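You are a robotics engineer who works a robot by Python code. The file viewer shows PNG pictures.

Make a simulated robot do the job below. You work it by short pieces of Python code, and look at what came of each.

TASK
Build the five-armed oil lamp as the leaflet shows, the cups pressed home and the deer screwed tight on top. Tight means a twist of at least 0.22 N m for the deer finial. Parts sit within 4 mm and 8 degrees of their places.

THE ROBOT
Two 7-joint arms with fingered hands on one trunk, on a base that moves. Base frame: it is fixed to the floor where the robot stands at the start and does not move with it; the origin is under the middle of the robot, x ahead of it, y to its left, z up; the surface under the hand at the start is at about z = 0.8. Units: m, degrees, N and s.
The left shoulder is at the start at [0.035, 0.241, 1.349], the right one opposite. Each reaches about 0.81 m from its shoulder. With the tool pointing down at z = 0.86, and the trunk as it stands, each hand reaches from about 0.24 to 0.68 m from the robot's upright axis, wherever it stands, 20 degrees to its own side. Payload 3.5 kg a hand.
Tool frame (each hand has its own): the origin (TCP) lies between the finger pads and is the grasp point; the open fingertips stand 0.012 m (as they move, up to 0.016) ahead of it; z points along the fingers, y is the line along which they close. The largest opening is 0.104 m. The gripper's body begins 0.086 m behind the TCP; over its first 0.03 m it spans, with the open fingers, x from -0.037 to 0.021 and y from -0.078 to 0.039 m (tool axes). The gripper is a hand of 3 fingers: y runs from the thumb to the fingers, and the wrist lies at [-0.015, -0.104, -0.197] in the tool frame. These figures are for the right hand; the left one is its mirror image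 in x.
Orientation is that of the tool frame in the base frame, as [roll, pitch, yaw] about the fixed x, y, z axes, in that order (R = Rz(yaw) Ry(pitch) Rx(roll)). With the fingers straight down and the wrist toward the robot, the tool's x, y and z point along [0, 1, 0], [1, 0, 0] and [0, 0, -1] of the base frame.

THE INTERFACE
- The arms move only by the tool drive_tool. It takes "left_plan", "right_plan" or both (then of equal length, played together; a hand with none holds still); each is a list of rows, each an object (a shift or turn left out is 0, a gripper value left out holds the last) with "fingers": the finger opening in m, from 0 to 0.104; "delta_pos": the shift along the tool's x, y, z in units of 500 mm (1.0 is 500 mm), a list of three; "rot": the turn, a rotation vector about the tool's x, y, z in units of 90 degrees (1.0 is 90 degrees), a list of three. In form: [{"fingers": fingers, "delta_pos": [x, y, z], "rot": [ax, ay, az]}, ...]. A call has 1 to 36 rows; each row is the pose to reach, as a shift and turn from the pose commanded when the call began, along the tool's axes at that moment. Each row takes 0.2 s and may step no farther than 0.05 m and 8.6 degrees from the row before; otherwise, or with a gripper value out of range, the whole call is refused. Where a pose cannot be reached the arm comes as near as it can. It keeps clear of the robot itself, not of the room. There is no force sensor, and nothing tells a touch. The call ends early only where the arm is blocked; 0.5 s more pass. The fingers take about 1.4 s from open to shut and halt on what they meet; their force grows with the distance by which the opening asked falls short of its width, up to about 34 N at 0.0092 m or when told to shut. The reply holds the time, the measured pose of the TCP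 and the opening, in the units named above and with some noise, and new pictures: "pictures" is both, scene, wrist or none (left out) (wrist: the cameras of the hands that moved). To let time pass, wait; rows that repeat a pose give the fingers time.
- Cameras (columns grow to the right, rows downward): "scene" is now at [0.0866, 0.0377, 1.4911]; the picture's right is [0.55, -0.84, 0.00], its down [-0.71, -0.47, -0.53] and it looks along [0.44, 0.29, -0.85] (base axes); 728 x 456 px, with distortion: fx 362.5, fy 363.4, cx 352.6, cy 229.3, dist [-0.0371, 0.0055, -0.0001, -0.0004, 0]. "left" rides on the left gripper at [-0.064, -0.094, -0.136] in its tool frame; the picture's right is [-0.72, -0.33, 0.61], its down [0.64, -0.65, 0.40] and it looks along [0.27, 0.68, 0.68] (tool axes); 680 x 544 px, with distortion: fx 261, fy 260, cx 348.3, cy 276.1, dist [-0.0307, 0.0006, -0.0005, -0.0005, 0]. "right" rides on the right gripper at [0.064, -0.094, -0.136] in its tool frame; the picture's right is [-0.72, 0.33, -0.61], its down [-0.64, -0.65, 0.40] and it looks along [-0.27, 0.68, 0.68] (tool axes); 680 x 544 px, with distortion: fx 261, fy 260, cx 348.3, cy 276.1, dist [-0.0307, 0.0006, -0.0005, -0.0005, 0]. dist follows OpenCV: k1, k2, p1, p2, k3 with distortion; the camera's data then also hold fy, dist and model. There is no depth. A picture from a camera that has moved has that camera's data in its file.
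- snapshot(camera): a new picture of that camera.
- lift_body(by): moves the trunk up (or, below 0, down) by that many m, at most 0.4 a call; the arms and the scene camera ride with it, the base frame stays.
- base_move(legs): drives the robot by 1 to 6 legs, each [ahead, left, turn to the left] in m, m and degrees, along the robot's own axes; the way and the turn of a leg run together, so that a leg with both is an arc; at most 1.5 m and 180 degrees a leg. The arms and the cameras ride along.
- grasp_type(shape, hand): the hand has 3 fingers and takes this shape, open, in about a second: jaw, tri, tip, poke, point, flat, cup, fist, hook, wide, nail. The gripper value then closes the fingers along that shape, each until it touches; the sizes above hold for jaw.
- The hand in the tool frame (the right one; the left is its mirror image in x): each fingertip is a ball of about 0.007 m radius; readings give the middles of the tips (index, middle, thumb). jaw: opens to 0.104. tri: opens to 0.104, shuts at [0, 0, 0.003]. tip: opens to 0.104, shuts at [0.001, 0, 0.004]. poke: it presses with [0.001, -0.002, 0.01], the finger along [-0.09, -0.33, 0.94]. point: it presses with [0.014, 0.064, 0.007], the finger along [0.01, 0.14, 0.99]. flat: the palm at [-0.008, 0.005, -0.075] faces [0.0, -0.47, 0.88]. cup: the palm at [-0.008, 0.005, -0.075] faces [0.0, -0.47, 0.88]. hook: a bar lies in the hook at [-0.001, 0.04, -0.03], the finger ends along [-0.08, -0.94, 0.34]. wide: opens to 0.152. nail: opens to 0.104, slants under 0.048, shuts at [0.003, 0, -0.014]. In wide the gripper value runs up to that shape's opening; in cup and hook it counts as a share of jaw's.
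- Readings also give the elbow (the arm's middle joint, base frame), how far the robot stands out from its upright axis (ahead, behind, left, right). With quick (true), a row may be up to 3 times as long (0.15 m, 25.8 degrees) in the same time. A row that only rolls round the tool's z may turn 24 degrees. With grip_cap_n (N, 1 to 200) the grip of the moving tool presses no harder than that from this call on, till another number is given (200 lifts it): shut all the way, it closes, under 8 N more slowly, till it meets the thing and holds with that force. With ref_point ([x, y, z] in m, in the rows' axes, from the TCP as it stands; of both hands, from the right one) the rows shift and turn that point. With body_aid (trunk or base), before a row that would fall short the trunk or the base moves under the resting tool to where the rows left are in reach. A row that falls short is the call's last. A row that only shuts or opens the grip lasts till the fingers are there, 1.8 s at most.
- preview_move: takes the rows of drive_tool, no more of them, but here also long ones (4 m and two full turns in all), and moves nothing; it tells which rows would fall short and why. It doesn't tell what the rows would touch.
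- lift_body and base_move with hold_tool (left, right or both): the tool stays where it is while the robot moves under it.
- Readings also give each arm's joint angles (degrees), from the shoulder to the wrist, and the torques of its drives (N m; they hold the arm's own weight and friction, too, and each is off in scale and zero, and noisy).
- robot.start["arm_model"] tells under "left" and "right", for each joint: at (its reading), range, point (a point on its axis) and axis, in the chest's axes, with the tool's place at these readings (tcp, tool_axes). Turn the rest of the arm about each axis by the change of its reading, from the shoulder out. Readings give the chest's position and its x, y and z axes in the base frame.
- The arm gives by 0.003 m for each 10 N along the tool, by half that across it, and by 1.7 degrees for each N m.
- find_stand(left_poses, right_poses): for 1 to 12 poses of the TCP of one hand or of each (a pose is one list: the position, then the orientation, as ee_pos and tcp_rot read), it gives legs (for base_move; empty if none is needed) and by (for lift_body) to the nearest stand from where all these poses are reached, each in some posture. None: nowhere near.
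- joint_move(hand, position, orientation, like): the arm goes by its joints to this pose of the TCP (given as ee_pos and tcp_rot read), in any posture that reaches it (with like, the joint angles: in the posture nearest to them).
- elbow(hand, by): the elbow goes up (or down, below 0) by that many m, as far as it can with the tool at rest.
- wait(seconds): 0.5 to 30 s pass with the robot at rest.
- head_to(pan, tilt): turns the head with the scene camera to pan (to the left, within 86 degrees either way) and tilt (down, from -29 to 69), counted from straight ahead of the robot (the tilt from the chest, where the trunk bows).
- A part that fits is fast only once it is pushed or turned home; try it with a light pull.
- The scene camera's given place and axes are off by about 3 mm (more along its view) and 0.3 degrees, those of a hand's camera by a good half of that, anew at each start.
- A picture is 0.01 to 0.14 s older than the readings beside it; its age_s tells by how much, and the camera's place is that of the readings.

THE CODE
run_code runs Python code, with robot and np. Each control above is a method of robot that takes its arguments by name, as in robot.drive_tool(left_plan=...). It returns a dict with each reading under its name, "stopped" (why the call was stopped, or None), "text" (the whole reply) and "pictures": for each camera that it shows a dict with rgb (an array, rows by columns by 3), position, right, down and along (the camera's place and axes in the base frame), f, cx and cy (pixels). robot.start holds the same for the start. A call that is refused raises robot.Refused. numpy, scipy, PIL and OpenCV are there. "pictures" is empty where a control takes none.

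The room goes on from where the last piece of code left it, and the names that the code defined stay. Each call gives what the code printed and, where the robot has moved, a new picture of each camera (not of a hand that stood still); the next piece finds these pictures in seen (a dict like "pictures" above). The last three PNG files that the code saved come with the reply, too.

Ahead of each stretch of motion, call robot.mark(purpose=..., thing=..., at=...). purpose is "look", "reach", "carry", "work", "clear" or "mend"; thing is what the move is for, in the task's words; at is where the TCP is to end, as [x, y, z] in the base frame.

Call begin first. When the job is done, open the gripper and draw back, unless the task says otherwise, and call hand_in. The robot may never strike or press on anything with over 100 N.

Request:
begin()

```text
The code runs in /workdir/runs/start0.
time: 0.0
left_ee_pos: [0.3882, 0.2419, 1.1967]
left_tcp_rot: [180.0, 0.0, 89.9]
left_width: 0.1038
left_shape: jaw
left_fingertips: [[-0.0064, 0.0581, 0.0034], [0.0109, 0.0595, 0.0034], [0.0, -0.0592, 0.0021]]
left_joint angles: [45.2, 45.6, -21.7, 139.9, 50.4, -115.0, 51.9]
left_joint torques: [10.14, 5.28, 3.63, 1.14, -0.28, 0.37, -0.02]
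left_elbow: [0.2058, 0.4471, 1.2065]
right_ee_pos: [0.4016, -0.0794, 1.098]
right_tcp_rot: [180.0, 0.1, 90.1]
right_width: 0.1039
right_shape: jaw
right_fingertips: [[0.0062, 0.0574, 0.0031], [-0.012, 0.0593, 0.0038], [0.0, -0.059, 0.0018]]
right_joint angles: [22.6, -3.9, -30.8, 128.3, -13.0, -115.1, 23.3]
right_joint torques: [7.77, -2.78, 1.63, 3.07, -0.13, 0.78, -0.08]
right_elbow: [0.1629, -0.2057, 1.0776]
trunk travel left (down, up): [-0.444, 0.31]
robot x, y, heading: [-0.0024, -0.0007, -0.4]
stands out: [0.478, 0.24, 0.522, 0.299]
chest position: [0.0152, 0.0001, 1.3503]
chest axes: [[0.9991, 0.0, -0.0413], [0.0, 1.0, 0.0], [0.0413, 0.0, 0.9991]]
head pan, tilt: [33.2, 58.2]
at 0 s; pictures: scene, right, left
```

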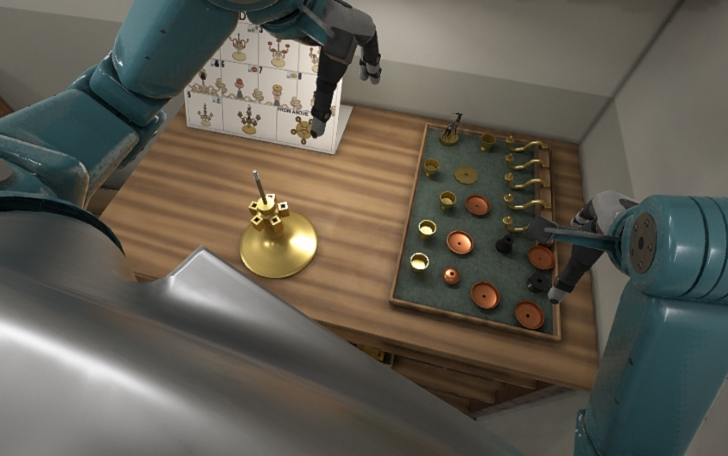

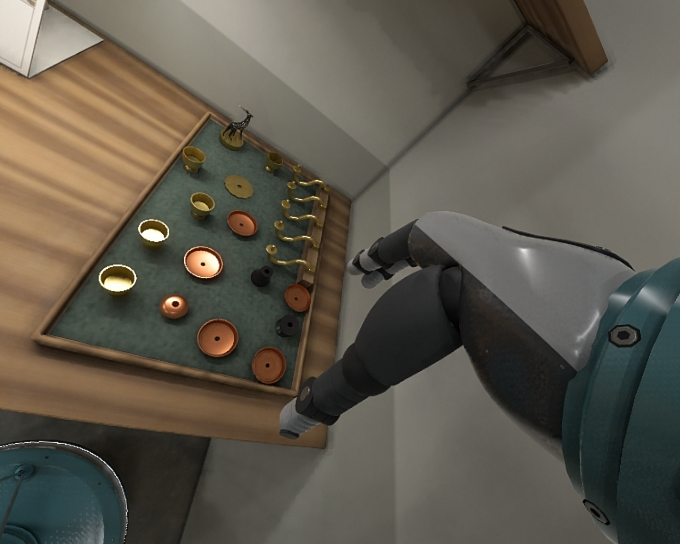

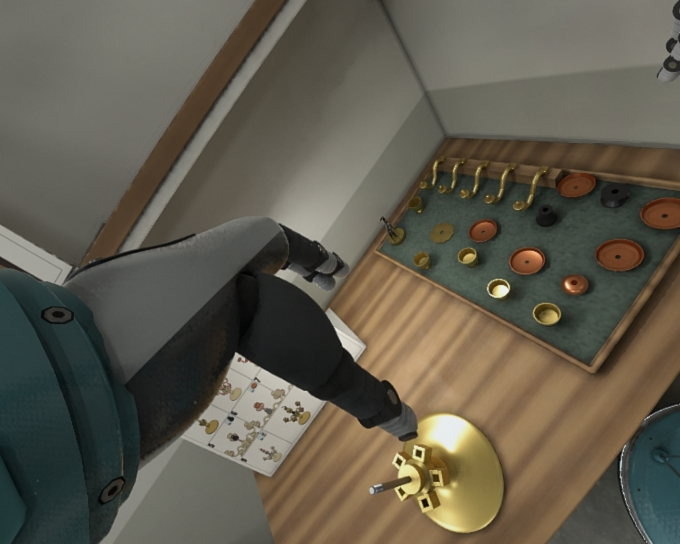

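```python
import os, json
from PIL import Image
import cv2
print(os.getcwd(), os.listdir('.'))
print(robot.start.keys())
for k,v in robot.start.items():
    if k not in('pictures',): print(k, v if k!='text' else '')
for k,p in robot.start['pictures'].items():
    print(k, {a:b for a,b in p.items() if a!='rgb'})
def up(img, box, s=4, name='a.png'):
    x0,y0,x1,y1=box
    im=Image.fromarray(img).crop(box).resize((int((x1-x0)*s),int((y1-y0)*s)),Image.LANCZOS); im.save(name)
P=robot.start['pictures']
up(P['scene']['rgb'],(170,0,370,170),5,'a.png')
up(P['scene']['rgb'],(380,100,600,350),4,'b.png')
```

```text
/workdir/runs/start0 ['now.json', '.link', '.new', '.mark', '.shown', 'printed.txt', 'pics']
dict_keys(['stopped', 'text', 'time', 'left_ee_pos', 'left_tcp_rot', 'left_width', 'left_shape', 'left_fingertips', 'left_joint angles', 'left_joint torques', 'left_elbow', 'right_ee_pos', 'right_tcp_rot', 'right_width', 'right_shape', 'right_fingertips', 'right_joint angles', 'right_joint torques', 'right_elbow', 'trunk travel left (down, up)', 'robot x, y, heading', 'stands out', 'chest position', 'chest axes', 'head pan, tilt', 'pictures', 'arm_model'])
stopped None
text 
time 0.0
left_ee_pos [0.3882, 0.2419, 1.1967]
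left_tcp_rot [180.0, 0.0, 89.9]
left_width 0.1038
left_shape jaw
left_fingertips [[-0.0064, 0.0581, 0.0034], [0.0109, 0.0595, 0.0034], [0.0, -0.0592, 0.0021]]
left_joint angles [45.2, 45.6, -21.7, 139.9, 50.4, -115.0, 51.9]
left_joint torques [10.14, 5.28, 3.63, 1.14, -0.28, 0.37, -0.02]
left_elbow [0.2058, 0.4471, 1.2065]
right_ee_pos [0.4016, -0.0794, 1.098]
right_tcp_rot [180.0, 0.1, 90.1]
right_width 0.1039
right_shape jaw
right_fingertips [[0.0062, 0.0574, 0.0031], [-0.012, 0.0593, 0.0038], [0.0, -0.059, 0.0018]]
right_joint angles [22.6, -3.9, -30.8, 128.3, -13.0, -115.1, 23.3]
right_joint torques [7.77, -2.78, 1.63, 3.07, -0.13, 0.78, -0.08]
right_elbow [0.1629, -0.2057, 1.0776]
trunk travel left (down, up) [-0.444, 0.31]
robot x, y, heading [-0.0024, -0.0007, -0.4]
stands out [0.478, 0.24, 0.522, 0.299]
chest position [0.0152, 0.0001, 1.3503]
chest axes [[0.9991, 0.0, -0.0413], [0.0, 1.0, 0.0], [0.0413, 0.0, 0.9991]]
head pan, tilt [33.2, 58.2]
arm_model {'left': {'at': [45.19, 45.65, -21.74, 139.86, 50.4, -115.0, 51.93], 'range': [[-66.0, 170.0], [-23.0, 147.0], [-147.0, 147.0], [2.0, 144.0], [-164.0, 164.0], [-115.0, 115.0], [-172.0, 172.0]], 'point': [[0.02, 0.1735, 0.0], [0.02, 0.2405, 0.0], [0.0649, 0.3052, -0.0446], [0.1938, 0.4487, -0.135], [0.2361, 0.3927, -0.0731], [0.2671, 0.2576, 0.0559], [0.302, 0.2576, 0.0134]], 'axis': [[0.0, -1.0, 0.0], [0.7047, 0.0, 0.7095], [-0.496, -0.7151, 0.4926], [0.2103, -0.6494, -0.7308], [-0.1639, 0.7136, -0.6812], [-0.6086, -0.6166, -0.4995], [-0.6344, 0.0, 0.773]], 'slides': [False, False, False, False, False, False, False], 'tcp': [0.3796, 0.2425, -0.1369], 'tool_axes': [[0.0, 1.0, 0.0], [0.9991, 0.0, 0.0414], [0.0414, 0.0, -0.9991]]}, 'right': {'at': [22.61, -3.91, -30.8, 128.32, -13.0, -115.11, 23.33], 'range': [[-66.0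, 170.0], [-23.0, 147.0], [-147.0, 147.0], [2.0, 144.0], [-164.0, 164.0], [-115.0, 115.0], [-172.0, 172.0]], 'point': [[0.02, -0.1735, 0.0], [0.02, -0.2405, 0.0], [0.0547, -0.2344, -0.0833], [0.1581, -0.2053, -0.2674], [0.2139, -0.1627, -0.2054], [0.2847, -0.0948, -0.0435], [0.3195, -0.0948, -0.086]], 'axis': [[0.0, -1.0, 0.0], [-0.9231, 0.0, -0.3845], [0.3836, 0.0681, -0.921], [0.4952, -0.857, 0.1428], [0.3737, 0.3585, 0.8554], [0.3061, -0.9183, 0.2512], [0.6343, 0.0, -0.7731]], 'slides': [False, False, False, False, False, False, False], 'tcp': [0.3972, -0.0798, -0.2363], 'tool_axes': [[0.0001, 1.0, 0.0], [0.9991, -0.0001, 0.0413], [0.0413, 0.0, -0.9991]]}}
scene {'position': array([0.0866, 0.0377, 1.4911]), 'right': array([ 0.548 , -0.8365,  0.    ]), 'down': array([-0.711 , -0.4657, -0.5269]), 'along': array([ 0.4408,  0.2887, -0.8499]), 'f': 362.5, 'cx': 352.6, 'cy': 229.3, 'fy': 363.4, 'dist': array([-0.0371,  0.0055, -0.0001, -0.0004,  0.    ]), 'model': 'radial', 'age_s': 0.02}
right {'position': array([ 0.3082, -0.0142,  1.2331]), 'right': array([ 0.3259, -0.7204,  0.6123]), 'down': array([-0.6518, -0.6403, -0.4064]), 'along': array([ 0.6847, -0.2667, -0.6782]), 'f': 261.0, 'cx': 348.3, 'cy': 276.1, 'fy': 260.0, 'dist': array([-0.0307,  0.0006, -0.0005, -0.0005,  0.    ]), 'model': 'radial', 'age_s': 0.022}
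left {'position': array([0.2941, 0.1781, 1.3341]), 'right': array([-0.326 , -0.7195, -0.6132]), 'down': array([-0.6526,  0.6406, -0.4046]), 'along': array([ 0.6839,  0.2683, -0.6784]), 'f': 261.0, 'cx': 348.3, 'cy': 276.1, 'fy': 260.0, 'dist': array([-0.0307,  0.0006, -0.0005, -0.0005,  0.    ]), 'model': 'radial', 'age_s': 0.039}
at 0 s; pictures: a.png, b.png
```

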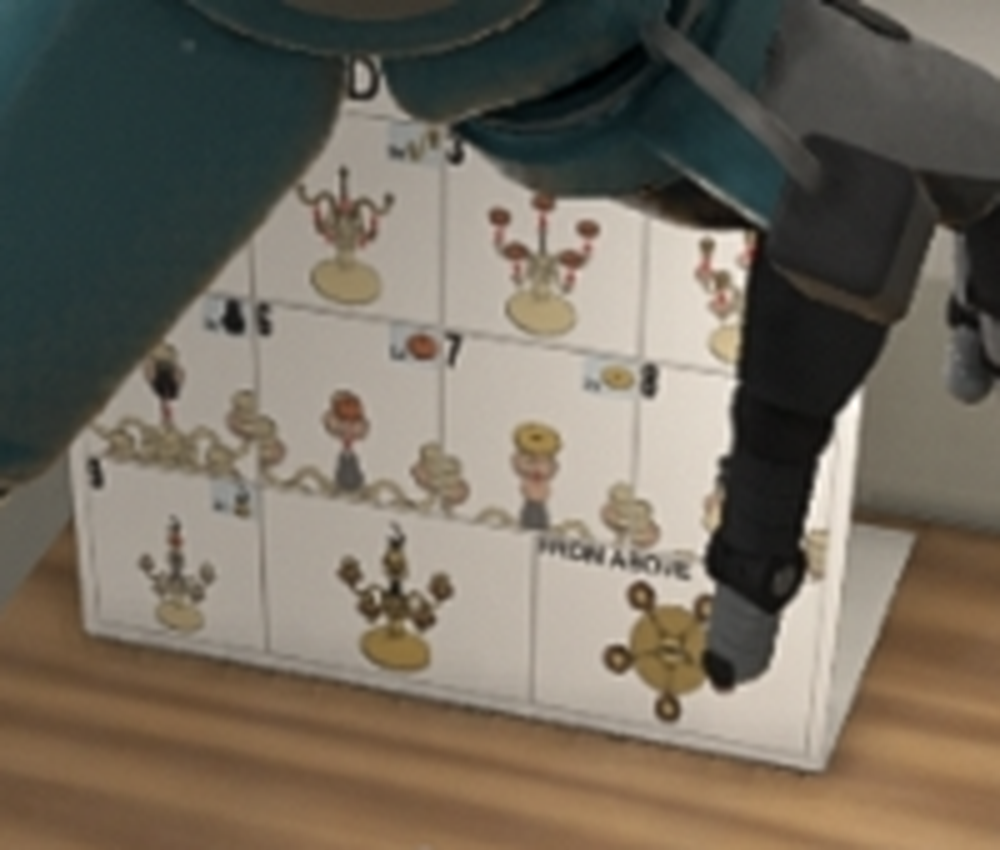

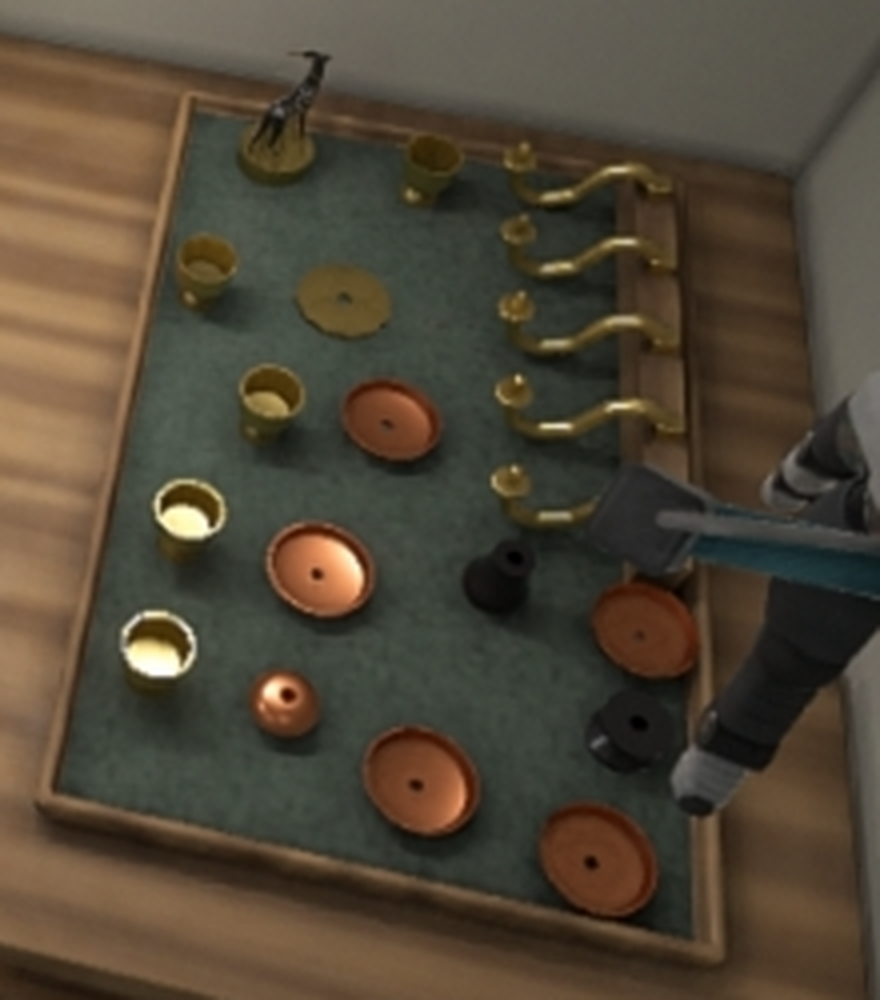

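```python
from scipy.spatial.transform import Rotation as Rot
from scipy.optimize import least_squares
np.set_printoptions(precision=4, suppress=True, linewidth=160)
def K(p): return np.array([[p['f'],0,p['cx']],[0,p['fy'],p['cy']],[0,0,1.]])
def camR(p): return np.array([p['right'],p['down'],p['along']],float).T
def ray(p,u,v):
    n=cv2.undistortPoints(np.array([[[u,v]]],float),K(p),np.array(p['dist'],float))[0,0]
    d=camR(p)@np.array([n[0],n[1],1.]); return np.array(p['position'],float), d/np.linalg.norm(d)
def onz(p,u,v,z):
    o,d=ray(p,u,v); return o+d*(z-o[2])/d[2]
def proj(p,X):
    X=np.atleast_2d(np.array(X,float)); c=(X-np.array(p['position']))@camR(p)
    uv,_=cv2.projectPoints(c,np.zeros(3),np.zeros(3),K(p),np.array(p['dist'],float)); return uv[:,0,:]
def tri(obs):
    A=np.zeros((3,3));b=np.zeros(3);rs=[]
    for p,u,v in obs:
        o,d=ray(p,u,v);M=np.eye(3)-np.outer(d,d);A+=M;b+=M@o;rs.append((o,M))
    X=np.linalg.solve(A,b); return X,[round(float(np.linalg.norm(M@(X-o))),4) for o,M in rs]
from PIL import ImageDraw
def crop(p,box,s=4,name='a.png',pts=None,grid=None,gain=1.0):
    img=p['rgb'] if isinstance(p,dict) else p
    img=np.clip(255*(img/255.)**(1/gain),0,255).astype(np.uint8)
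    x0,y0,x1,y1=box
    im=Image.fromarray(img).crop(box).resize((int((x1-x0)*s),int((y1-y0)*s)),Image.BICUBIC)
    dr=ImageDraw.Draw(im)
    if grid:
        for x in range((x0//grid+1)*grid,x1,grid):
            X=(x-x0+.5)*s; dr.line([X,0,X,8],fill=(255,255,0)); dr.text((X+2,8),str(x),fill=(255,255,0))
        for y in range((y0//grid+1)*grid,y1,grid):
            Y=(y-y0+.5)*s; dr.line([0,Y,8,Y],fill=(255,255,0)); dr.text((10,Y-5),str(y),fill=(255,255,0))
    if pts is not None:
        for u,v in pts:
            X=(u-x0+.5)*s;Y=(v-y0+.5)*s; dr.ellipse([X-1.5,Y-1.5,X+1.5,Y+1.5],fill=(0,255,255))
    if name: im.save(name)
    return im
S0,R0,L0=P['scene'],P['right'],P['left']
crop(L0,(350,390,530,544),6,'a.png',grid=10)
crop(S0,(220,150,340,290),7,'b.png',grid=10)
crop(R0,(20,90,360,410),3,'c.png',grid=20)
for uv in [(187,127),(335,154),(352,106)]: print(onz(S0,*uv,0.8))
for uv in [(391,301),(560,339),(427,123),(552,146)]: print(onz(S0,*uv,0.81))
print(tri([(S0,255,172),(L0,374,489)]))
print(tri([(S0,459,243),(L0,527,261),(R0,203,263)]))
print(tri([(S0,484,296),(L0,619,256),(R0,217,339)]))
print(tri([(S0,466,174.5),(L0,442,233),(R0,239,186)]))
```

```text
[0.4717 0.8343 0.8   ]
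[0.6108 0.4353 0.8   ]
[0.7898 0.5003 0.8   ]
[0.3425 0.1147 0.81  ]
[ 0.4511 -0.1915  0.81  ]
[0.8341 0.2856 0.81  ]
[ 0.9399 -0.0274  0.81  ]
(array([0.3216, 0.3763, 1.0461]), [0.0024, 0.0024])
(array([0.5217, 0.0545, 0.8344]), [0.0019, 0.0016, 0.001])
(array([ 0.4406, -0.0346,  0.8339]), [0.0012, 0.001, 0.0008])
(array([0.7033, 0.1192, 0.8298]), [0.0019, 0.0006, 0.0015])
at 0 s; pictures: a.png, b.png, c.png
```

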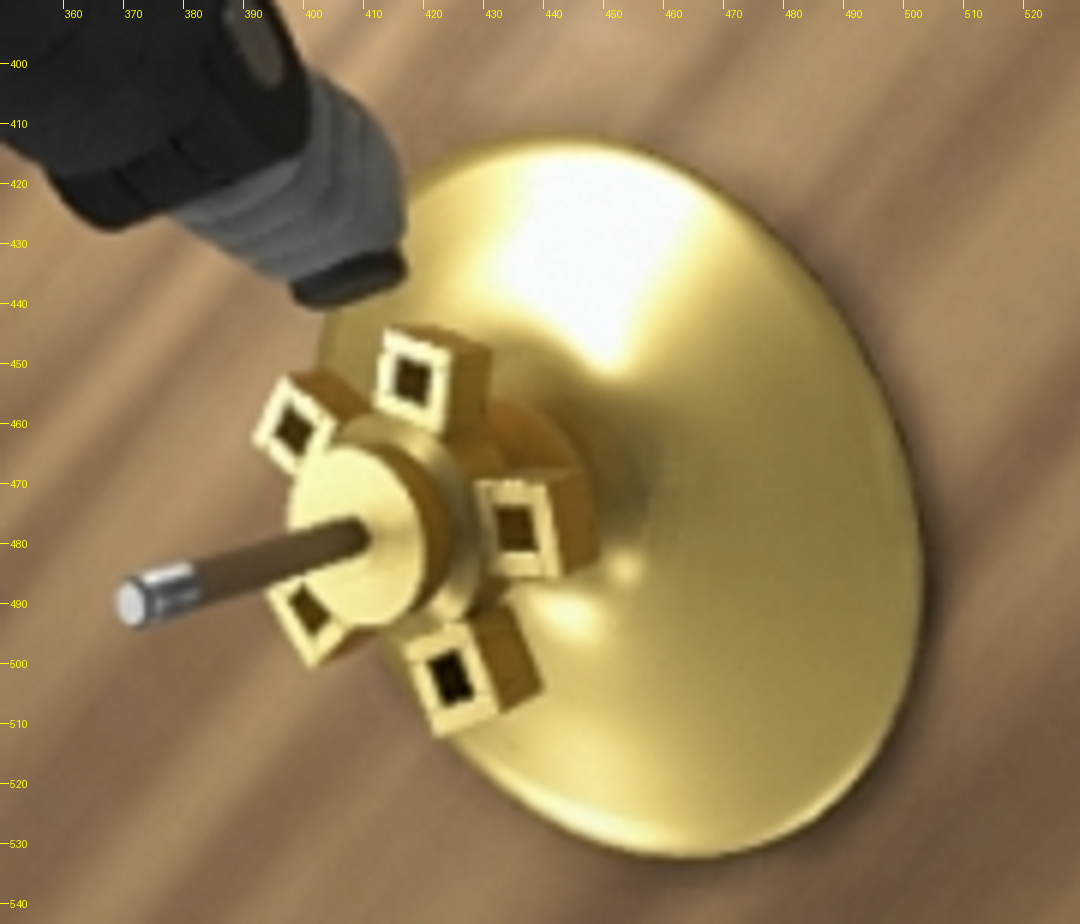

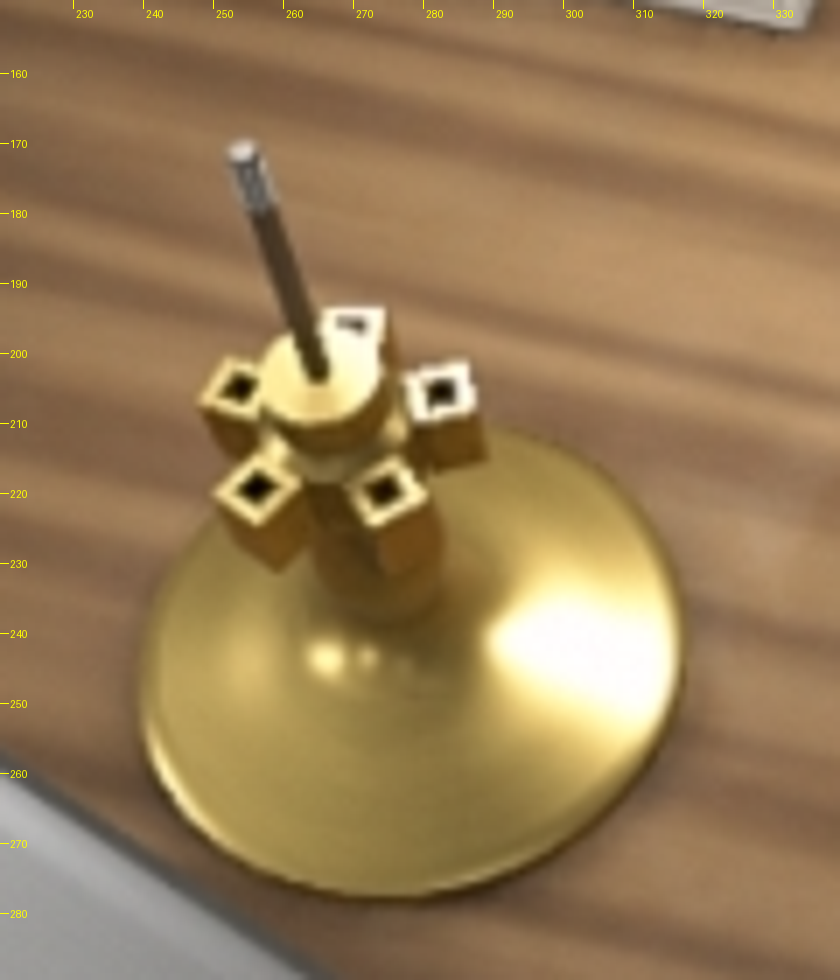

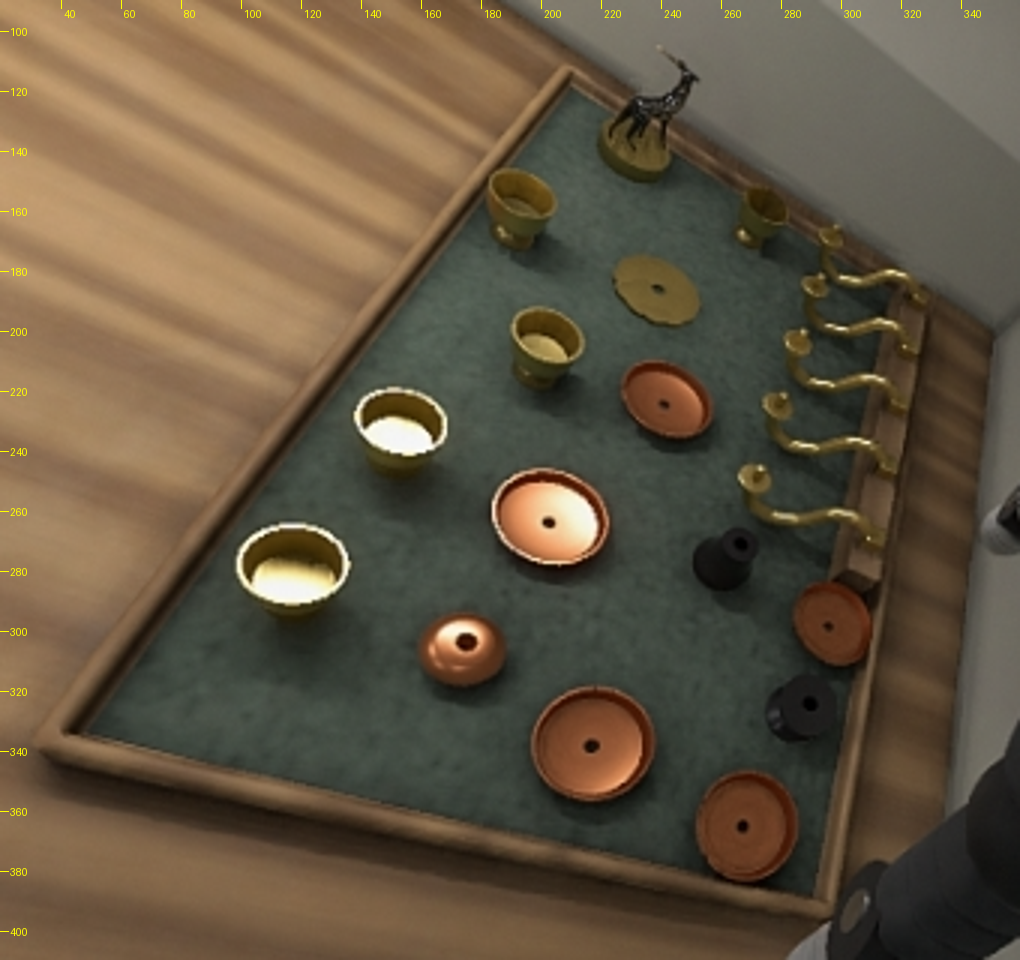

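```python
def pose(pos,yaw=90,tilt=0):
    # tool down, tool y along heading (yaw-90); tilt>0 leans the fingers forward (away from wrist)
    R=Rot.from_euler('z',yaw,degrees=True)*Rot.from_euler('x',180,degrees=True)*Rot.from_euler('x',-tilt,degrees=True)
    return list(map(float,pos))+list(map(float,R.as_euler('xyz',degrees=True)))
print(Rot.from_euler('xyz',pose([0,0,0],90,30)[3:],degrees=True).as_matrix())
zt=0.828
names={'deer':(449,139),'cupA':(487,147),'cupB':(432,173),'cupC':(447,206),'cupD':(427,236),'cupE':(419,269),'disc':(466,175),'d1':(477,206),'d2':(459,243),'d3':(484,296),'d4':(528,315),'d5':(540,258),'ball':(451,276),'cone':(504,246),'drum':(537,284)}
for k,uv in names.items(): print(k,onz(S0,*uv,zt))
for a,b in [((510,139),(296,168)),((509,157),(291,185)),((509,176),(285,204)),((508,197),(279,225)),((507,220),(271,249))]:
    print('armtop',tri([(S0,*a),(R0,*b)]))
for a,b in [((546,147),(325,189)),((545,165),(322,205)),((546,185),(319,224)),((547,206),(315,246))]:
    print('armfoot',tri([(S0,*a),(R0,*b)]))
print('table edge',[onz(S0,*uv,0.82) for uv in [(320,320),(596,390),(580,143),(130,275)]])
for nm,h,ps in [('R far arm','right',[pose([0.84,-0.02,0.88],110,0)]),('R far arm t30','right',[pose([0.84,-0.02,0.88],110,30)]),('L deer','left',[pose([0.77,0.21,0.85],100,0)]),('L deer t30','left',[pose([0.77,0.21,0.85],100,30)]),('R lamp','right',[pose([0.33,0.38,0.98],150,0)]),('L lamp','left',[pose([0.33,0.38,1.08],110,0)])]:
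    try:
        r=robot.find_stand(**{h+'_poses':ps}); print(nm,r['text'])
    except Exception as e: print(nm,e)
```

```text
[[ 0.     0.866  0.5  ]
 [ 1.    -0.    -0.   ]
 [ 0.     0.5   -0.866]]
deer [0.7927 0.2051 0.828 ]
cupA [0.8205 0.1126 0.828 ]
cupB [0.6665 0.1908 0.828 ]
cupC [0.5982 0.1191 0.828 ]
cupD [0.5034 0.1211 0.828 ]
cupE [0.4253 0.0992 0.828 ]
disc [0.7058 0.12   0.828 ]
d1 [0.6356 0.0623 0.828 ]
d2 [0.5252 0.0565 0.828 ]
d3 [ 0.4432 -0.0341  0.828 ]
d4 [ 0.4532 -0.1198  0.828 ]
d5 [ 0.585  -0.1002  0.828 ]
ball [0.4467 0.0382 0.828 ]
cone [ 0.5708 -0.0265  0.828 ]
drum [ 0.5247 -0.1137  0.828 ]
armtop (array([0.8521, 0.0735, 0.8498]), [0.002, 0.002])
armtop (array([0.805 , 0.0542, 0.8392]), [0.0013, 0.0013])
armtop (array([0.7499, 0.0334, 0.8351]), [0.0024, 0.0024])
armtop (array([0.694 , 0.0126, 0.831 ]), [0.0015, 0.0015])
armtop (array([ 0.6185, -0.0073,  0.8484]), [0.0013, 0.0013])
armfoot (array([ 0.876 , -0.0089,  0.8486]), [0.0039, 0.0039])
armfoot (array([ 0.8239, -0.0271,  0.8439]), [0.0017, 0.0017])
armfoot (array([ 0.772 , -0.0491,  0.8376]), [0.001, 0.001])
armfoot (array([ 0.7891, -0.0823,  0.7593]), [0.0011, 0.0011])
table edge [array([0.2325, 0.2069, 0.82  ]), array([ 0.3922, -0.269 ,  0.82  ]), array([ 0.98  , -0.0854,  0.82  ]), array([0.0932, 0.5865, 0.82  ])]
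R far arm legs: [[0.075, 0.0, 0.0], [0.0, 0.0, 30.0]]
by: -0.3
R far arm t30 legs: [[0.0, 0.0, 15.0]]
by: -0.4
L deer legs: [[0.075, 0.0, 0.0]]
by: -0.3
L deer t30 legs: []
by: -0.3
R lamp legs: [[0.0, 0.15, 0.0]]
by: -0.1
L lamp legs: []
by: 0.0
at 0 s; pictures: scene
```

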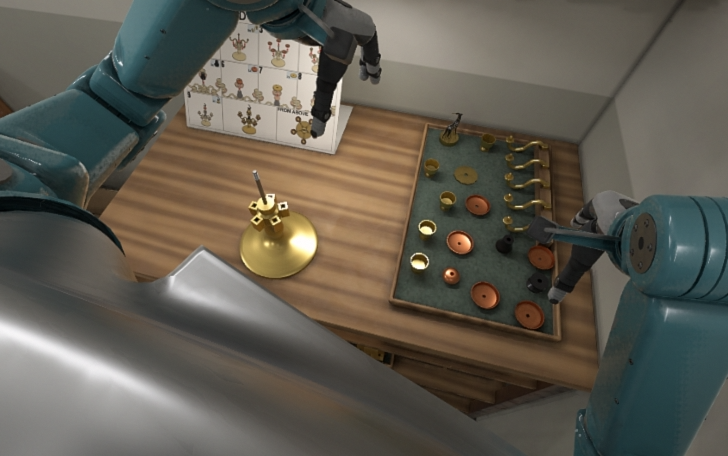

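```python
AM=robot.start['arm_model']
def fk(hand,q,allp=False):
    m=AM[hand]; R=np.eye(3); t=np.zeros(3); pts=[];axs=[]
    for i in range(7):
        a=np.array(m['axis'][i]);a=a/np.linalg.norm(a);p=np.array(m['point'][i])
        pts.append(R@p+t);axs.append(R@a)
        Ri=Rot.from_rotvec(a*np.radians(q[i]-m['at'][i])).as_matrix()
        t=R@(p-Ri@p)+t;R=R@Ri
    X=R@np.array(m['tcp'])+t; Rt=R@np.array(m['tool_axes']).T
    return (X,Rt,np.array(pts),np.array(axs)) if allp else (X,Rt)
for h in('left','right'):
    X,Rt,pts,axs=fk(h,AM[h]['at'],True); print(h,pts, np.linalg.norm(pts[3]-pts[1]),np.linalg.norm(pts[5]-pts[3]),Rt.T@(pts[5]-X))
import time
t0=time.time()
for z in (0.86,1.0,1.1):
  for x in (0.55,0.6,0.65,0.7,0.73,0.76,0.79,0.82,0.85):
    r=robot.find_stand(right_poses=[pose([x,-0.24,z],90,0)]); print(z,x,r['text'].replace('\n',' '))
print(time.time()-t0)
crop(R0,(0,400,340,544),3,'a.png',grid=20,gain=1.6)
crop(L0,(520,340,680,544),4,'b.png',grid=20,gain=1.6)
crop(S0,(300,290,620,456),3,'c.png',grid=20,gain=1.6)
```

```text
left [[ 0.02    0.1735  0.    ]
 [ 0.02    0.2405  0.    ]
 [ 0.0649  0.3052 -0.0446]
 [ 0.1938  0.4487 -0.135 ]
 [ 0.2361  0.3927 -0.0731]
 [ 0.2671  0.2576  0.0559]
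 [ 0.302   0.2576  0.0134]] 0.302949962865157 0.2798837437222819 [ 0.0151 -0.1044 -0.1973]
right [[ 0.02   -0.1735  0.    ]
 [ 0.02   -0.2405  0.    ]
 [ 0.0547 -0.2344 -0.0833]
 [ 0.1581 -0.2053 -0.2674]
 [ 0.2139 -0.1627 -0.2054]
 [ 0.2847 -0.0948 -0.0435]
 [ 0.3195 -0.0948 -0.086 ]] 0.3030072771403354 0.2799446731052406 [-0.015  -0.1044 -0.1973]
0.86 0.55 legs: [] by: -0.1
0.86 0.6 legs: [] by: -0.2
0.86 0.65 legs: [[0.075, 0.0, 0.0]] by: -0.1
0.86 0.7 legs: [[0.075, 0.0, 0.0]] by: -0.2
0.86 0.73 legs: [[0.075, 0.0, 0.0]] by: -0.3
0.86 0.76 legs: [[0.075, 0.0, 0.0]] by: -0.3
0.86 0.79 legs: [[0.075, 0.0, 0.0], [0.0, 0.0, 15.0]] by: -0.3
0.86 0.82 legs: [[0.075, 0.0, 0.0], [0.0, 0.0, 15.0]] by: -0.3
0.86 0.85 legs: [[0.075, 0.0, 0.0], [0.0, 0.0, 30.0]] by: -0.3
1.0 0.55 legs: [] by: 0.0
1.0 0.6 legs: [] by: -0.1
1.0 0.65 legs: [[0.075, 0.0, 0.0]] by: 0.0
1.0 0.7 legs: [[0.075, 0.0, 0.0]] by: -0.1
1.0 0.73 legs: [[0.075, 0.0, 0.0]] by: -0.2
1.0 0.76 legs: [[0.075, 0.0, 0.0], [0.0, 0.0, 15.0]] by: -0.1
1.0 0.79 legs: [[0.075, 0.0, 0.0], [0.0, 0.0, 15.0]] by: -0.3
1.0 0.82 legs: [[0.075, 0.0, 0.0], [0.0, 0.0, 30.0]] by: -0.2
1.0 0.85 legs: [[0.075, -0.075, 0.0], [0.0, 0.0, 30.0]] by: -0.3
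1.1 0.55 legs: [] by: 0.0
1.1 0.6 legs: [] by: 0.0
1.1 0.65 legs: [[0.075, 0.0, 0.0]] by: 0.0
1.1 0.7 legs: [[0.075, 0.0, 0.0]] by: -0.1
1.1 0.73 legs: [[0.075, 0.0, 0.0], [0.0, 0.0, 15.0]] by: 0.0
1.1 0.76 legs: [[0.075, 0.0, 0.0], [0.0, 0.0, 15.0]] by: -0.1
1.1 0.79 legs: [[0.075, 0.0, 0.0], [0.0, 0.0, 30.0]] by: 0.0
1.1 0.82 legs: [[0.075, -0.075, 0.0], [0.0, 0.0, 30.0]] by: -0.1
1.1 0.85 legs: [[0.075, -0.075, 0.0], [0.0, 0.0, 60.0]] by: 0.0
9.994330883026123
at 0 s; pictures: scene, a.png, b.png, c.png
```

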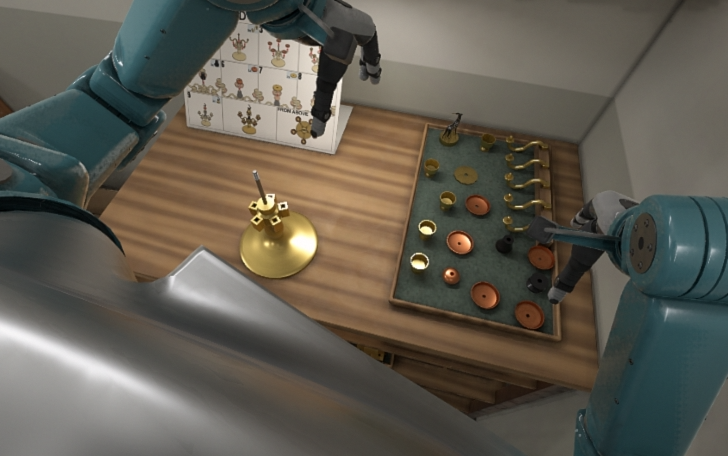

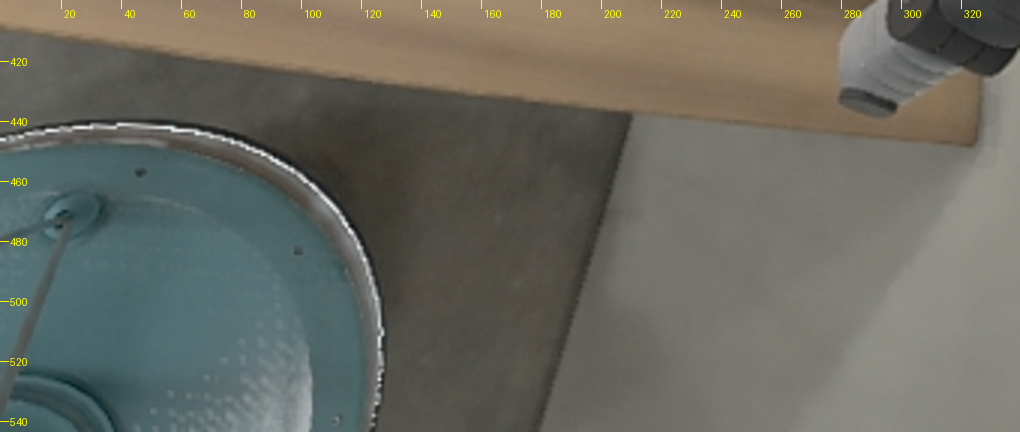

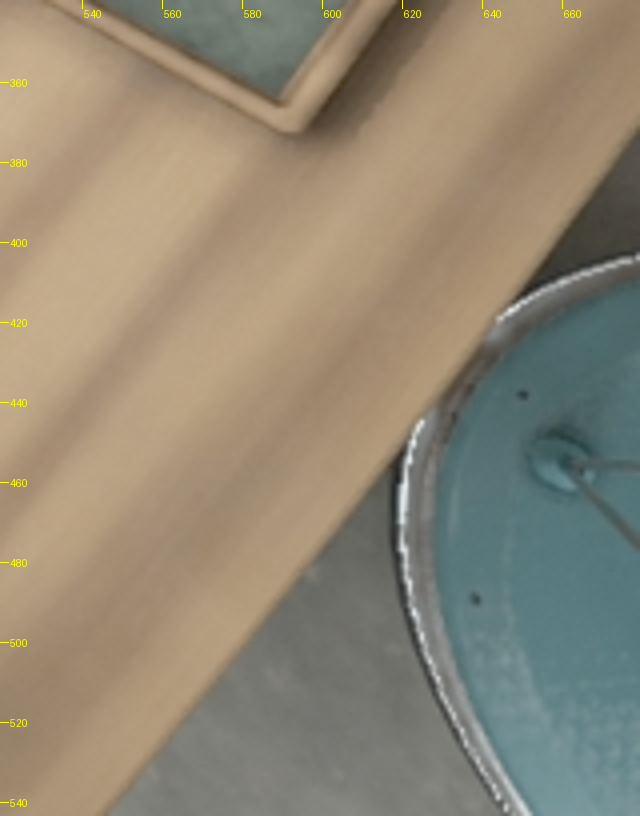

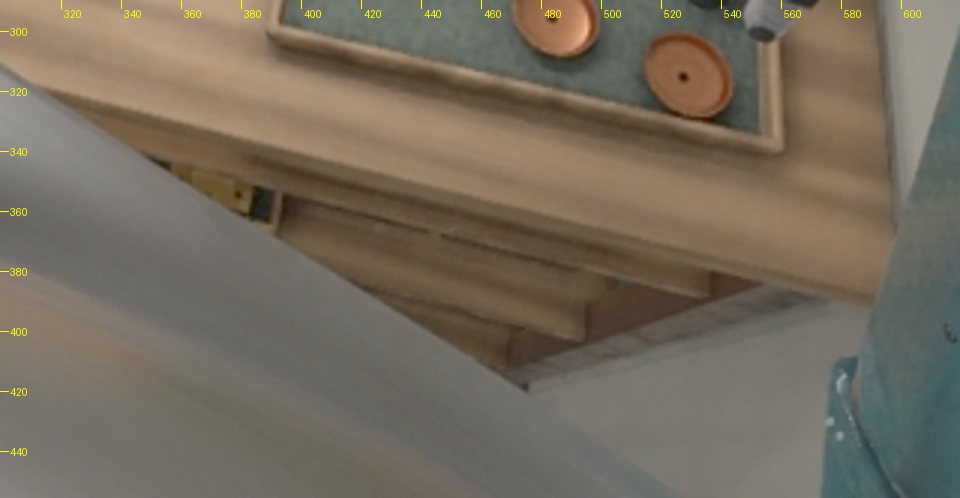

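```python
TH=np.radians(19.0)
def uv_(X): return np.array([X[0]*np.cos(TH)+X[1]*np.sin(TH),-X[0]*np.sin(TH)+X[1]*np.cos(TH),X[2]])
def xy_(u,v,z): return np.array([u*np.cos(TH)-v*np.sin(TH),u*np.sin(TH)+v*np.cos(TH),z])
print('leg foot',uv_(onz(S0,475,420,0)))
print('wall-floor',uv_(onz(R0,209,439,0)),uv_(onz(R0,179,543,0)))
print('corner',uv_(tri([(S0,391.5,301),(L0,592,370),(R0,37,341)])[0]),tri([(S0,391.5,301),(L0,592,370),(R0,37,341)])[1])
for z in (0.80,0.81,0.82,0.83):
    print(z,[uv_(onz(p,*q,z))[:2] for p,q in [(S0,(320,320)),(S0,(590,389)),(R0,(5,410)),(R0,(324,448)),(L0,(546,543)),(L0,(678,374))]])
for z in (0.15,0.2,0.25,0.3):
    print('base',z,[np.linalg.norm(onz(p,*q,z)[:2]).round(3) for p,q in [(R0,(40,440)),(R0,(105,462)),(R0,(127,510)),(L0,(618,470)),(L0,(645,543)),(L0,(678,402))]])
sock=[((253.8,204.7),(400.5,491.5)),((269.5,195.8),(398.3,461.3)),((282.5,205.3),(418,453)),((274.4,219.6),(435.3,477.6)),((256.2,219),(424.5,502.3))]
for a,b in sock: print('sock',tri([(S0,*a),(L0,*b)]))
print('rodtop',tri([(S0,254.2,171.2),(L0,371.2,490.2)]))
print('rodbase',tri([(S0,265,203),(L0,408,478.7)]))
```

```text
leg foot [ 0.3004 -0.4067  0.    ]
wall-floor [ 0.2791 -0.4025  0.    ] [-0.019 -0.406  0.   ]
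corner [ 0.3555 -0.0051  0.822 ] [0.0017, 0.0011, 0.0022]
0.8 [array([0.293 , 0.1233]), array([ 0.2882, -0.3831]), array([ 0.2871, -0.0118]), array([ 0.2868, -0.3992]), array([0.2875, 0.2252]), array([ 0.2849, -0.0596])]
0.81 [array([0.2901, 0.1216]), array([ 0.2854, -0.3774]), array([ 0.2871, -0.0141]), array([ 0.2868, -0.3926]), array([0.2884, 0.2223]), array([ 0.2859, -0.0572])]
0.82 [array([0.2872, 0.1199]), array([ 0.2825, -0.3718]), array([ 0.287 , -0.0165]), array([ 0.2868, -0.386 ]), array([0.2893, 0.2195]), array([ 0.2868, -0.0547])]
0.83 [array([0.2844, 0.1183]), array([ 0.2797, -0.3661]), array([ 0.287 , -0.0188]), array([ 0.2868, -0.3794]), array([0.2902, 0.2166]), array([ 0.2878, -0.0522])]
base 0.15 [np.float64(0.237), np.float64(0.229), np.float64(0.232), np.float64(0.232), np.float64(0.237), np.float64(0.242)]
base 0.2 [np.float64(0.238), np.float64(0.233), np.float64(0.231), np.float64(0.237), np.float64(0.235), np.float64(0.241)]
base 0.25 [np.float64(0.24), np.float64(0.236), np.float64(0.231), np.float64(0.241), np.float64(0.234), np.float64(0.241)]
base 0.3 [np.float64(0.241), np.float64(0.24), np.float64(0.232), np.float64(0.245), np.float64(0.234), np.float64(0.242)]
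sock (array([0.3152, 0.4061, 0.9426]), [0.0012, 0.0012])
sock (array([0.3457, 0.3913, 0.9461]), [0.0024, 0.0024])
sock (array([0.3431, 0.3589, 0.9441]), [0.0018, 0.0018])
sock (array([0.3111, 0.352 , 0.9424]), [0.0018, 0.0018])
sock (array([0.294 , 0.3806, 0.9419]), [0.0021, 0.0021])
rodtop (array([0.3218, 0.3789, 1.0468]), [0.0017, 0.0017])
rodbase (array([0.3223, 0.3797, 0.9594]), [0.0017, 0.0017])
at 0 s; pictures: none, as the robot has not moved
```

```python
def rodr(a,th):
    Kx=np.array([[0,-a[2],a[1]],[a[2],0,-a[0]],[-a[1],a[0],0]]); return np.eye(3)+np.sin(th)*Kx+(1-np.cos(th))*Kx@Kx
MM={h:dict(ax=np.array(AM[h]['axis'])/np.linalg.norm(AM[h]['axis'],axis=1)[:,None],pt=np.array(AM[h]['point']),at=np.array(AM[h]['at']),rg=np.array(AM[h]['range']),tcp=np.array(AM[h]['tcp']),T=Rot.from_matrix(np.array(AM[h]['tool_axes']).T).as_matrix()) for h in AM}
def fk(hand,q,allp=False):
    m=MM[hand]; R=np.eye(3); t=np.zeros(3); pts=np.zeros((7,3));axs=np.zeros((7,3))
    for i in range(7):
        a=m['ax'][i];p=m['pt'][i]
        pts[i]=R@p+t;axs[i]=R@a
        Ri=rodr(a,np.radians(q[i]-m['at'][i]))
        t=R@(p-Ri@p)+t;R=R@Ri
    X=R@m['tcp']+t; Rt=R@m['T']
    return (X,Rt,pts,axs) if allp else (X,Rt)
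def ik(hand,X,R,q0,iters=60,margin=3):
    m=MM[hand];q=np.array(q0,float);lo=m['rg'][:,0]+margin;hi=m['rg'][:,1]-margin;q=np.clip(q,lo,hi)
    for it in range(iters):
        x,r,pts,axs=fk(hand,q,True)
        e=np.r_[X-x,0.2*Rot.from_matrix(R@r.T).as_rotvec()]
        if np.linalg.norm(e)<2e-4: return q,0
        J=np.r_[np.cross(axs,x-pts).T,0.2*axs.T]
        free=np.ones(7,bool)
        for _ in range(3):
            Jf=J*free; dq=Jf.T@np.linalg.solve(Jf@Jf.T+2e-4*np.eye(6),e)
            bad=((q<=lo)&(dq<0))|((q>=hi)&(dq>0))
            if not bad.any():break
            free&=~bad
        dq=np.degrees(dq);dq*=min(1,20/max(1e-9,abs(dq).max()));q=np.clip(q+dq,lo,hi)
    return q,np.linalg.norm(e)
def Rtool(head,lean=0,side=0):
    # head: heading of tool y (deg, base frame); lean about tool x (fingers forward), side: about the horizontal y line
    return (Rot.from_euler('z',head+90,degrees=True)*Rot.from_euler('x',180,degrees=True)*Rot.from_euler('y',side,degrees=True)*Rot.from_euler('x',-lean,degrees=True)).as_matrix()
def chestT(bx,by,hd,cz):
    Rz=Rot.from_euler('z',hd,degrees=True).as_matrix(); Rc=Rz@Rot.from_euler('y',2.37,degrees=True).as_matrix()
    return np.array([bx,by,0])+Rz@np.array([0.0152,0,cz]),Rc
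rng=np.random.default_rng(0)
def feas(hand,ch,X,R,n=8):
    c,Rc=ch;Xc=Rc.T@(np.array(X)-c);Rr=Rc.T@R;m=MM[hand]
    w=Xc+Rr@np.array([-0.015 if hand=='right' else 0.015,-0.1044,-0.1973])
    if np.linalg.norm(w-m['pt'][1])>0.575: return []
    out=[]
    for k in range(n):
        q0=m['at'] if k==0 else np.r_[rng.uniform(0,90),rng.uniform(0,80),rng.uniform(-70,30),rng.uniform(30,120),rng.uniform(-120,120),rng.uniform(-110,-10),rng.uniform(-160,160)]
        q,e=ik(hand,Xc,Rr,q0,40)
        if e==0 and q[5]<10: out.append(q)
    return out
hub=np.array([0.322,0.378])
st=xy_(0.035,0.12,0)
t0=time.time()
for cz in (1.25,1.35,1.45):
  ch=chestT(st[0],st[1],45,cz)
  for lean in (0,20):
    print('cz',cz,'lean',lean)
    for sh in (102.5,30.5,-41.5,-113.5,174.5):
        X=np.r_[hub+0.06*np.array([np.cos(np.radians(sh)),np.sin(np.radians(sh))]),0.975]
        o=feas('right',ch,X,Rtool(sh-90,lean),6)
        print('  ',sh,len(o),[q.round(0).astype(int).tolist() for q in o[:2]])
print(time.time()-t0)
```

```text
cz 1.25 lean 0
   102.5 2 [[78, 5, -89, 97, 43, -111, 118], [81, 5, -93, 97, 47, -109, 121]]
   30.5 0 []
   -41.5 1 [[96, 13, -113, 69, 129, -96, -134]]
   -113.5 6 [[35, 13, -26, 108, 71, -112, -53], [36, 16, -29, 108, 73, -109, -52]]
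   174.5 5 [[22, -1, -34, 125, 12, -104, 3], [12, -20, -23, 125, -4, -106, -19]]
cz 1.25 lean 20
   102.5 6 [[23, -18, -50, 97, -55, -106, 60], [22, -19, -48, 97, -57, -104, 58]]
   30.5 0 []
   -41.5 0 []
   -113.5 2 [[31, 18, -20, 101, 88, -103, -62], [50, 40, -56, 101, 111, -73, -67]]
   174.5 5 [[10, 11, -36, 135, 11, -76, 6], [6, 5, -31, 135, 11, -78, -2]]
cz 1.35 lean 0
   102.5 6 [[19, -19, -36, 88, -40, -98, 61], [19, -20, -35, 89, -41, -97, 60]]
   30.5 6 [[72, -7, -94, 48, 64, -111, 161], [73, -7, -95, 48, 66, -111, 161]]
   -41.5 3 [[68, 11, -80, 58, 92, -108, -135], [87, 7, -122, 58, 129, -88, -143]]
   -113.5 3 [[29, 19, -35, 100, 67, -96, -65], [27, 16, -30, 100, 64, -100, -66]]
   174.5 6 [[13, 6, -38, 116, 11, -83, 4], [17, 11, -43, 116, 13, -82, 10]]
cz 1.35 lean 20
   102.5 6 [[15, -16, -47, 85, -58, -92, 72], [23, -10, -57, 85, -46, -100, 79]]
   30.5 0 []
   -41.5 0 []
   -113.5 4 [[27, 22, -30, 89, 87, -91, -78], [30, 26, -37, 89, 92, -85, -78]]
   174.5 6 [[3, 18, -40, 121, 8, -53, 8], [41, 36, -83, 121, -5, -52, 60]]
cz 1.45 lean 0
   102.5 6 [[17, -18, -35, 72, -41, -81, 72], [16, -19, -33, 72, -43, -80, 70]]
   30.5 0 []
   -41.5 0 []
   -113.5 3 [[27, 20, -43, 84, 66, -81, -77], [22, 13, -32, 84, 58, -89, -81]]
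   174.5 6 [[10, 10, -42, 101, 10, -63, 4], [18, 17, -54, 101, 12, -60, 18]]
cz 1.45 lean 20
   102.5 5 [[14, -18, -44, 64, -62, -79, 89], [12, -20, -40, 64, -66, -76, 87]]
   30.5 0 []
   -41.5 0 []
   -113.5 3 [[28, 20, -39, 69, 89, -81, -96], [22, 11, -21, 69, 74, -92, -98]]
   174.5 5 [[2, 19, -44, 102, 3, -33, 12], [17, 28, -64, 102, -11, -34, 43]]
1.9471287727355957
at 0 s; pictures: none, as the robot has not moved
```

```python
crop(L0,(410,145,570,225),7,'a.png',grid=10,gain=1.4)
crop(R0,(255,155,345,295),7,'b.png',grid=10,gain=1.4)
crop(S0,(490,125,570,245),8,'c.png',grid=10,gain=1.4)
```

```text
at 0 s; pictures: a.png, b.png, c.png
```

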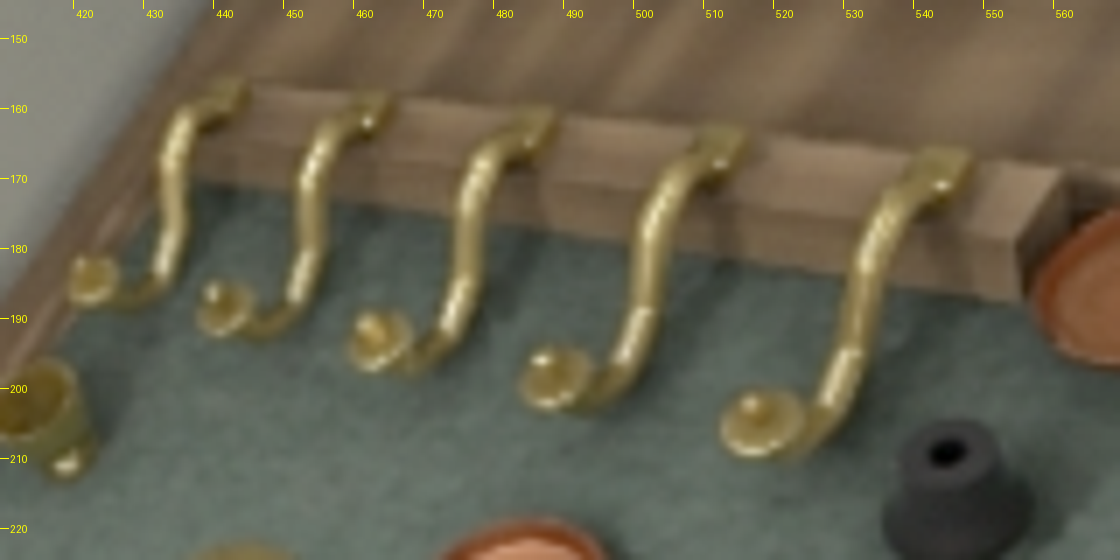

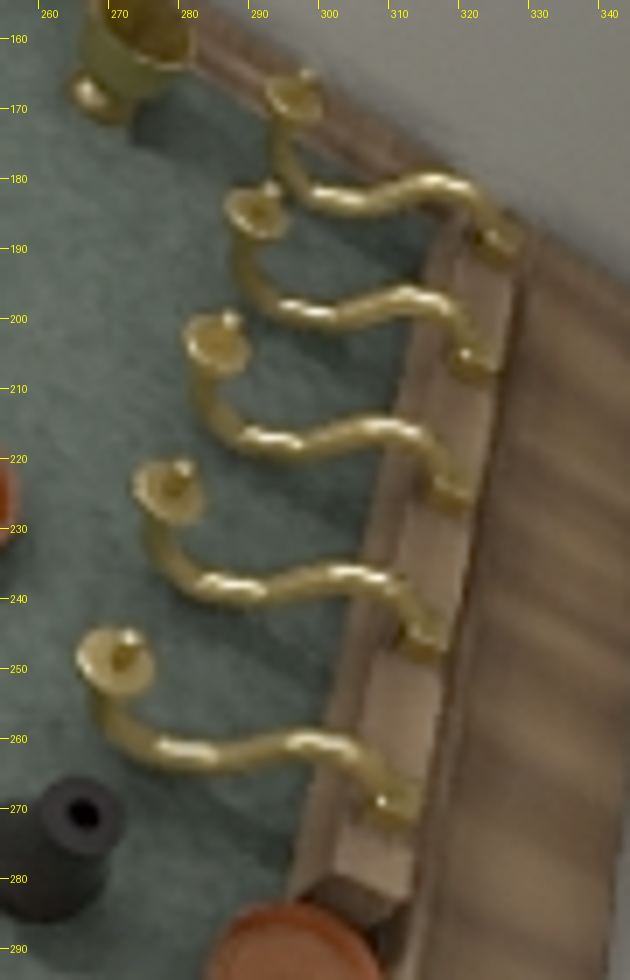

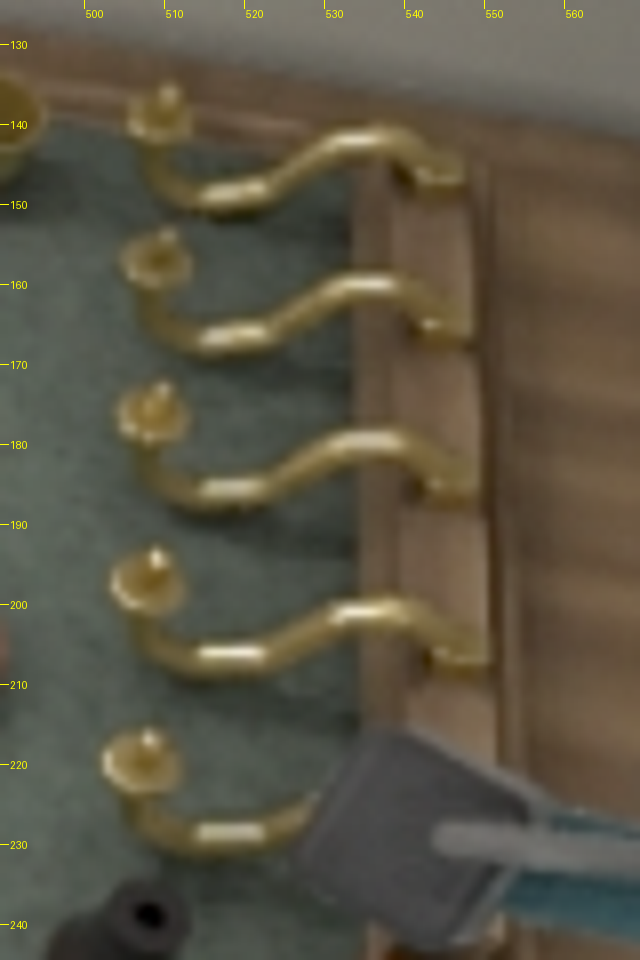

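```python
pl=[((509.5,139.5),(296.5,168.7),(423,184.5)),((509.1,157.3),(291,185),(441.7,188.7)),((508.6,176.5),(285.4,203.8),(463.8,193.3)),((508,197.5),(278.7,224.8),(489,198.5)),((507.3,220),(271,249),(518.4,205))]
for a,b,c in pl:
    X,e=tri([(S0,*a),(R0,*b),(L0,*c)]);print('plate',uv_(X),e)
ft=[((544.5,145.5),(325.5,188),(442,158)),((545,164.5),(322.5,205.5),(462.5,160)),((546,184.5),(319,224),(485.5,162.5)),((546.7,205.7),(315,245),(512.5,165.5)),(None,(310.5,269),(544,168.5))]
for a,b,c in ft:
    X,e=tri(([(S0,*a)] if a else [])+[(R0,*b),(L0,*c)]);print('foot',uv_(X),e)
def onu(p,a,b,u):
    o,d=ray(p,a,b);o=uv_(o);d=uv_(d);return o+d*(u-o[0])/d[0]
```

```text
plate [ 0.8114 -0.2051  0.8637] [0.002, 0.0029, 0.0025]
plate [ 0.7522 -0.2049  0.863 ] [0.0017, 0.0029, 0.0021]
plate [ 0.6911 -0.2049  0.8637] [0.002, 0.0026, 0.0016]
plate [ 0.6302 -0.2045  0.8649] [0.0015, 0.0022, 0.0016]
plate [ 0.5701 -0.2041  0.8654] [0.0012, 0.0019, 0.0013]
foot [ 0.8057 -0.2842  0.8686] [0.0023, 0.0041, 0.0023]
foot [ 0.7468 -0.2855  0.8663] [0.0019, 0.0039, 0.0029]
foot [ 0.688  -0.286   0.8655] [0.0011, 0.0034, 0.0028]
foot [ 0.6273 -0.2851  0.8668] [0.0011, 0.0032, 0.0025]
foot [ 0.5676 -0.286   0.8666] [0.003, 0.003]
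at 0 s; pictures: none, as the robot has not moved
```

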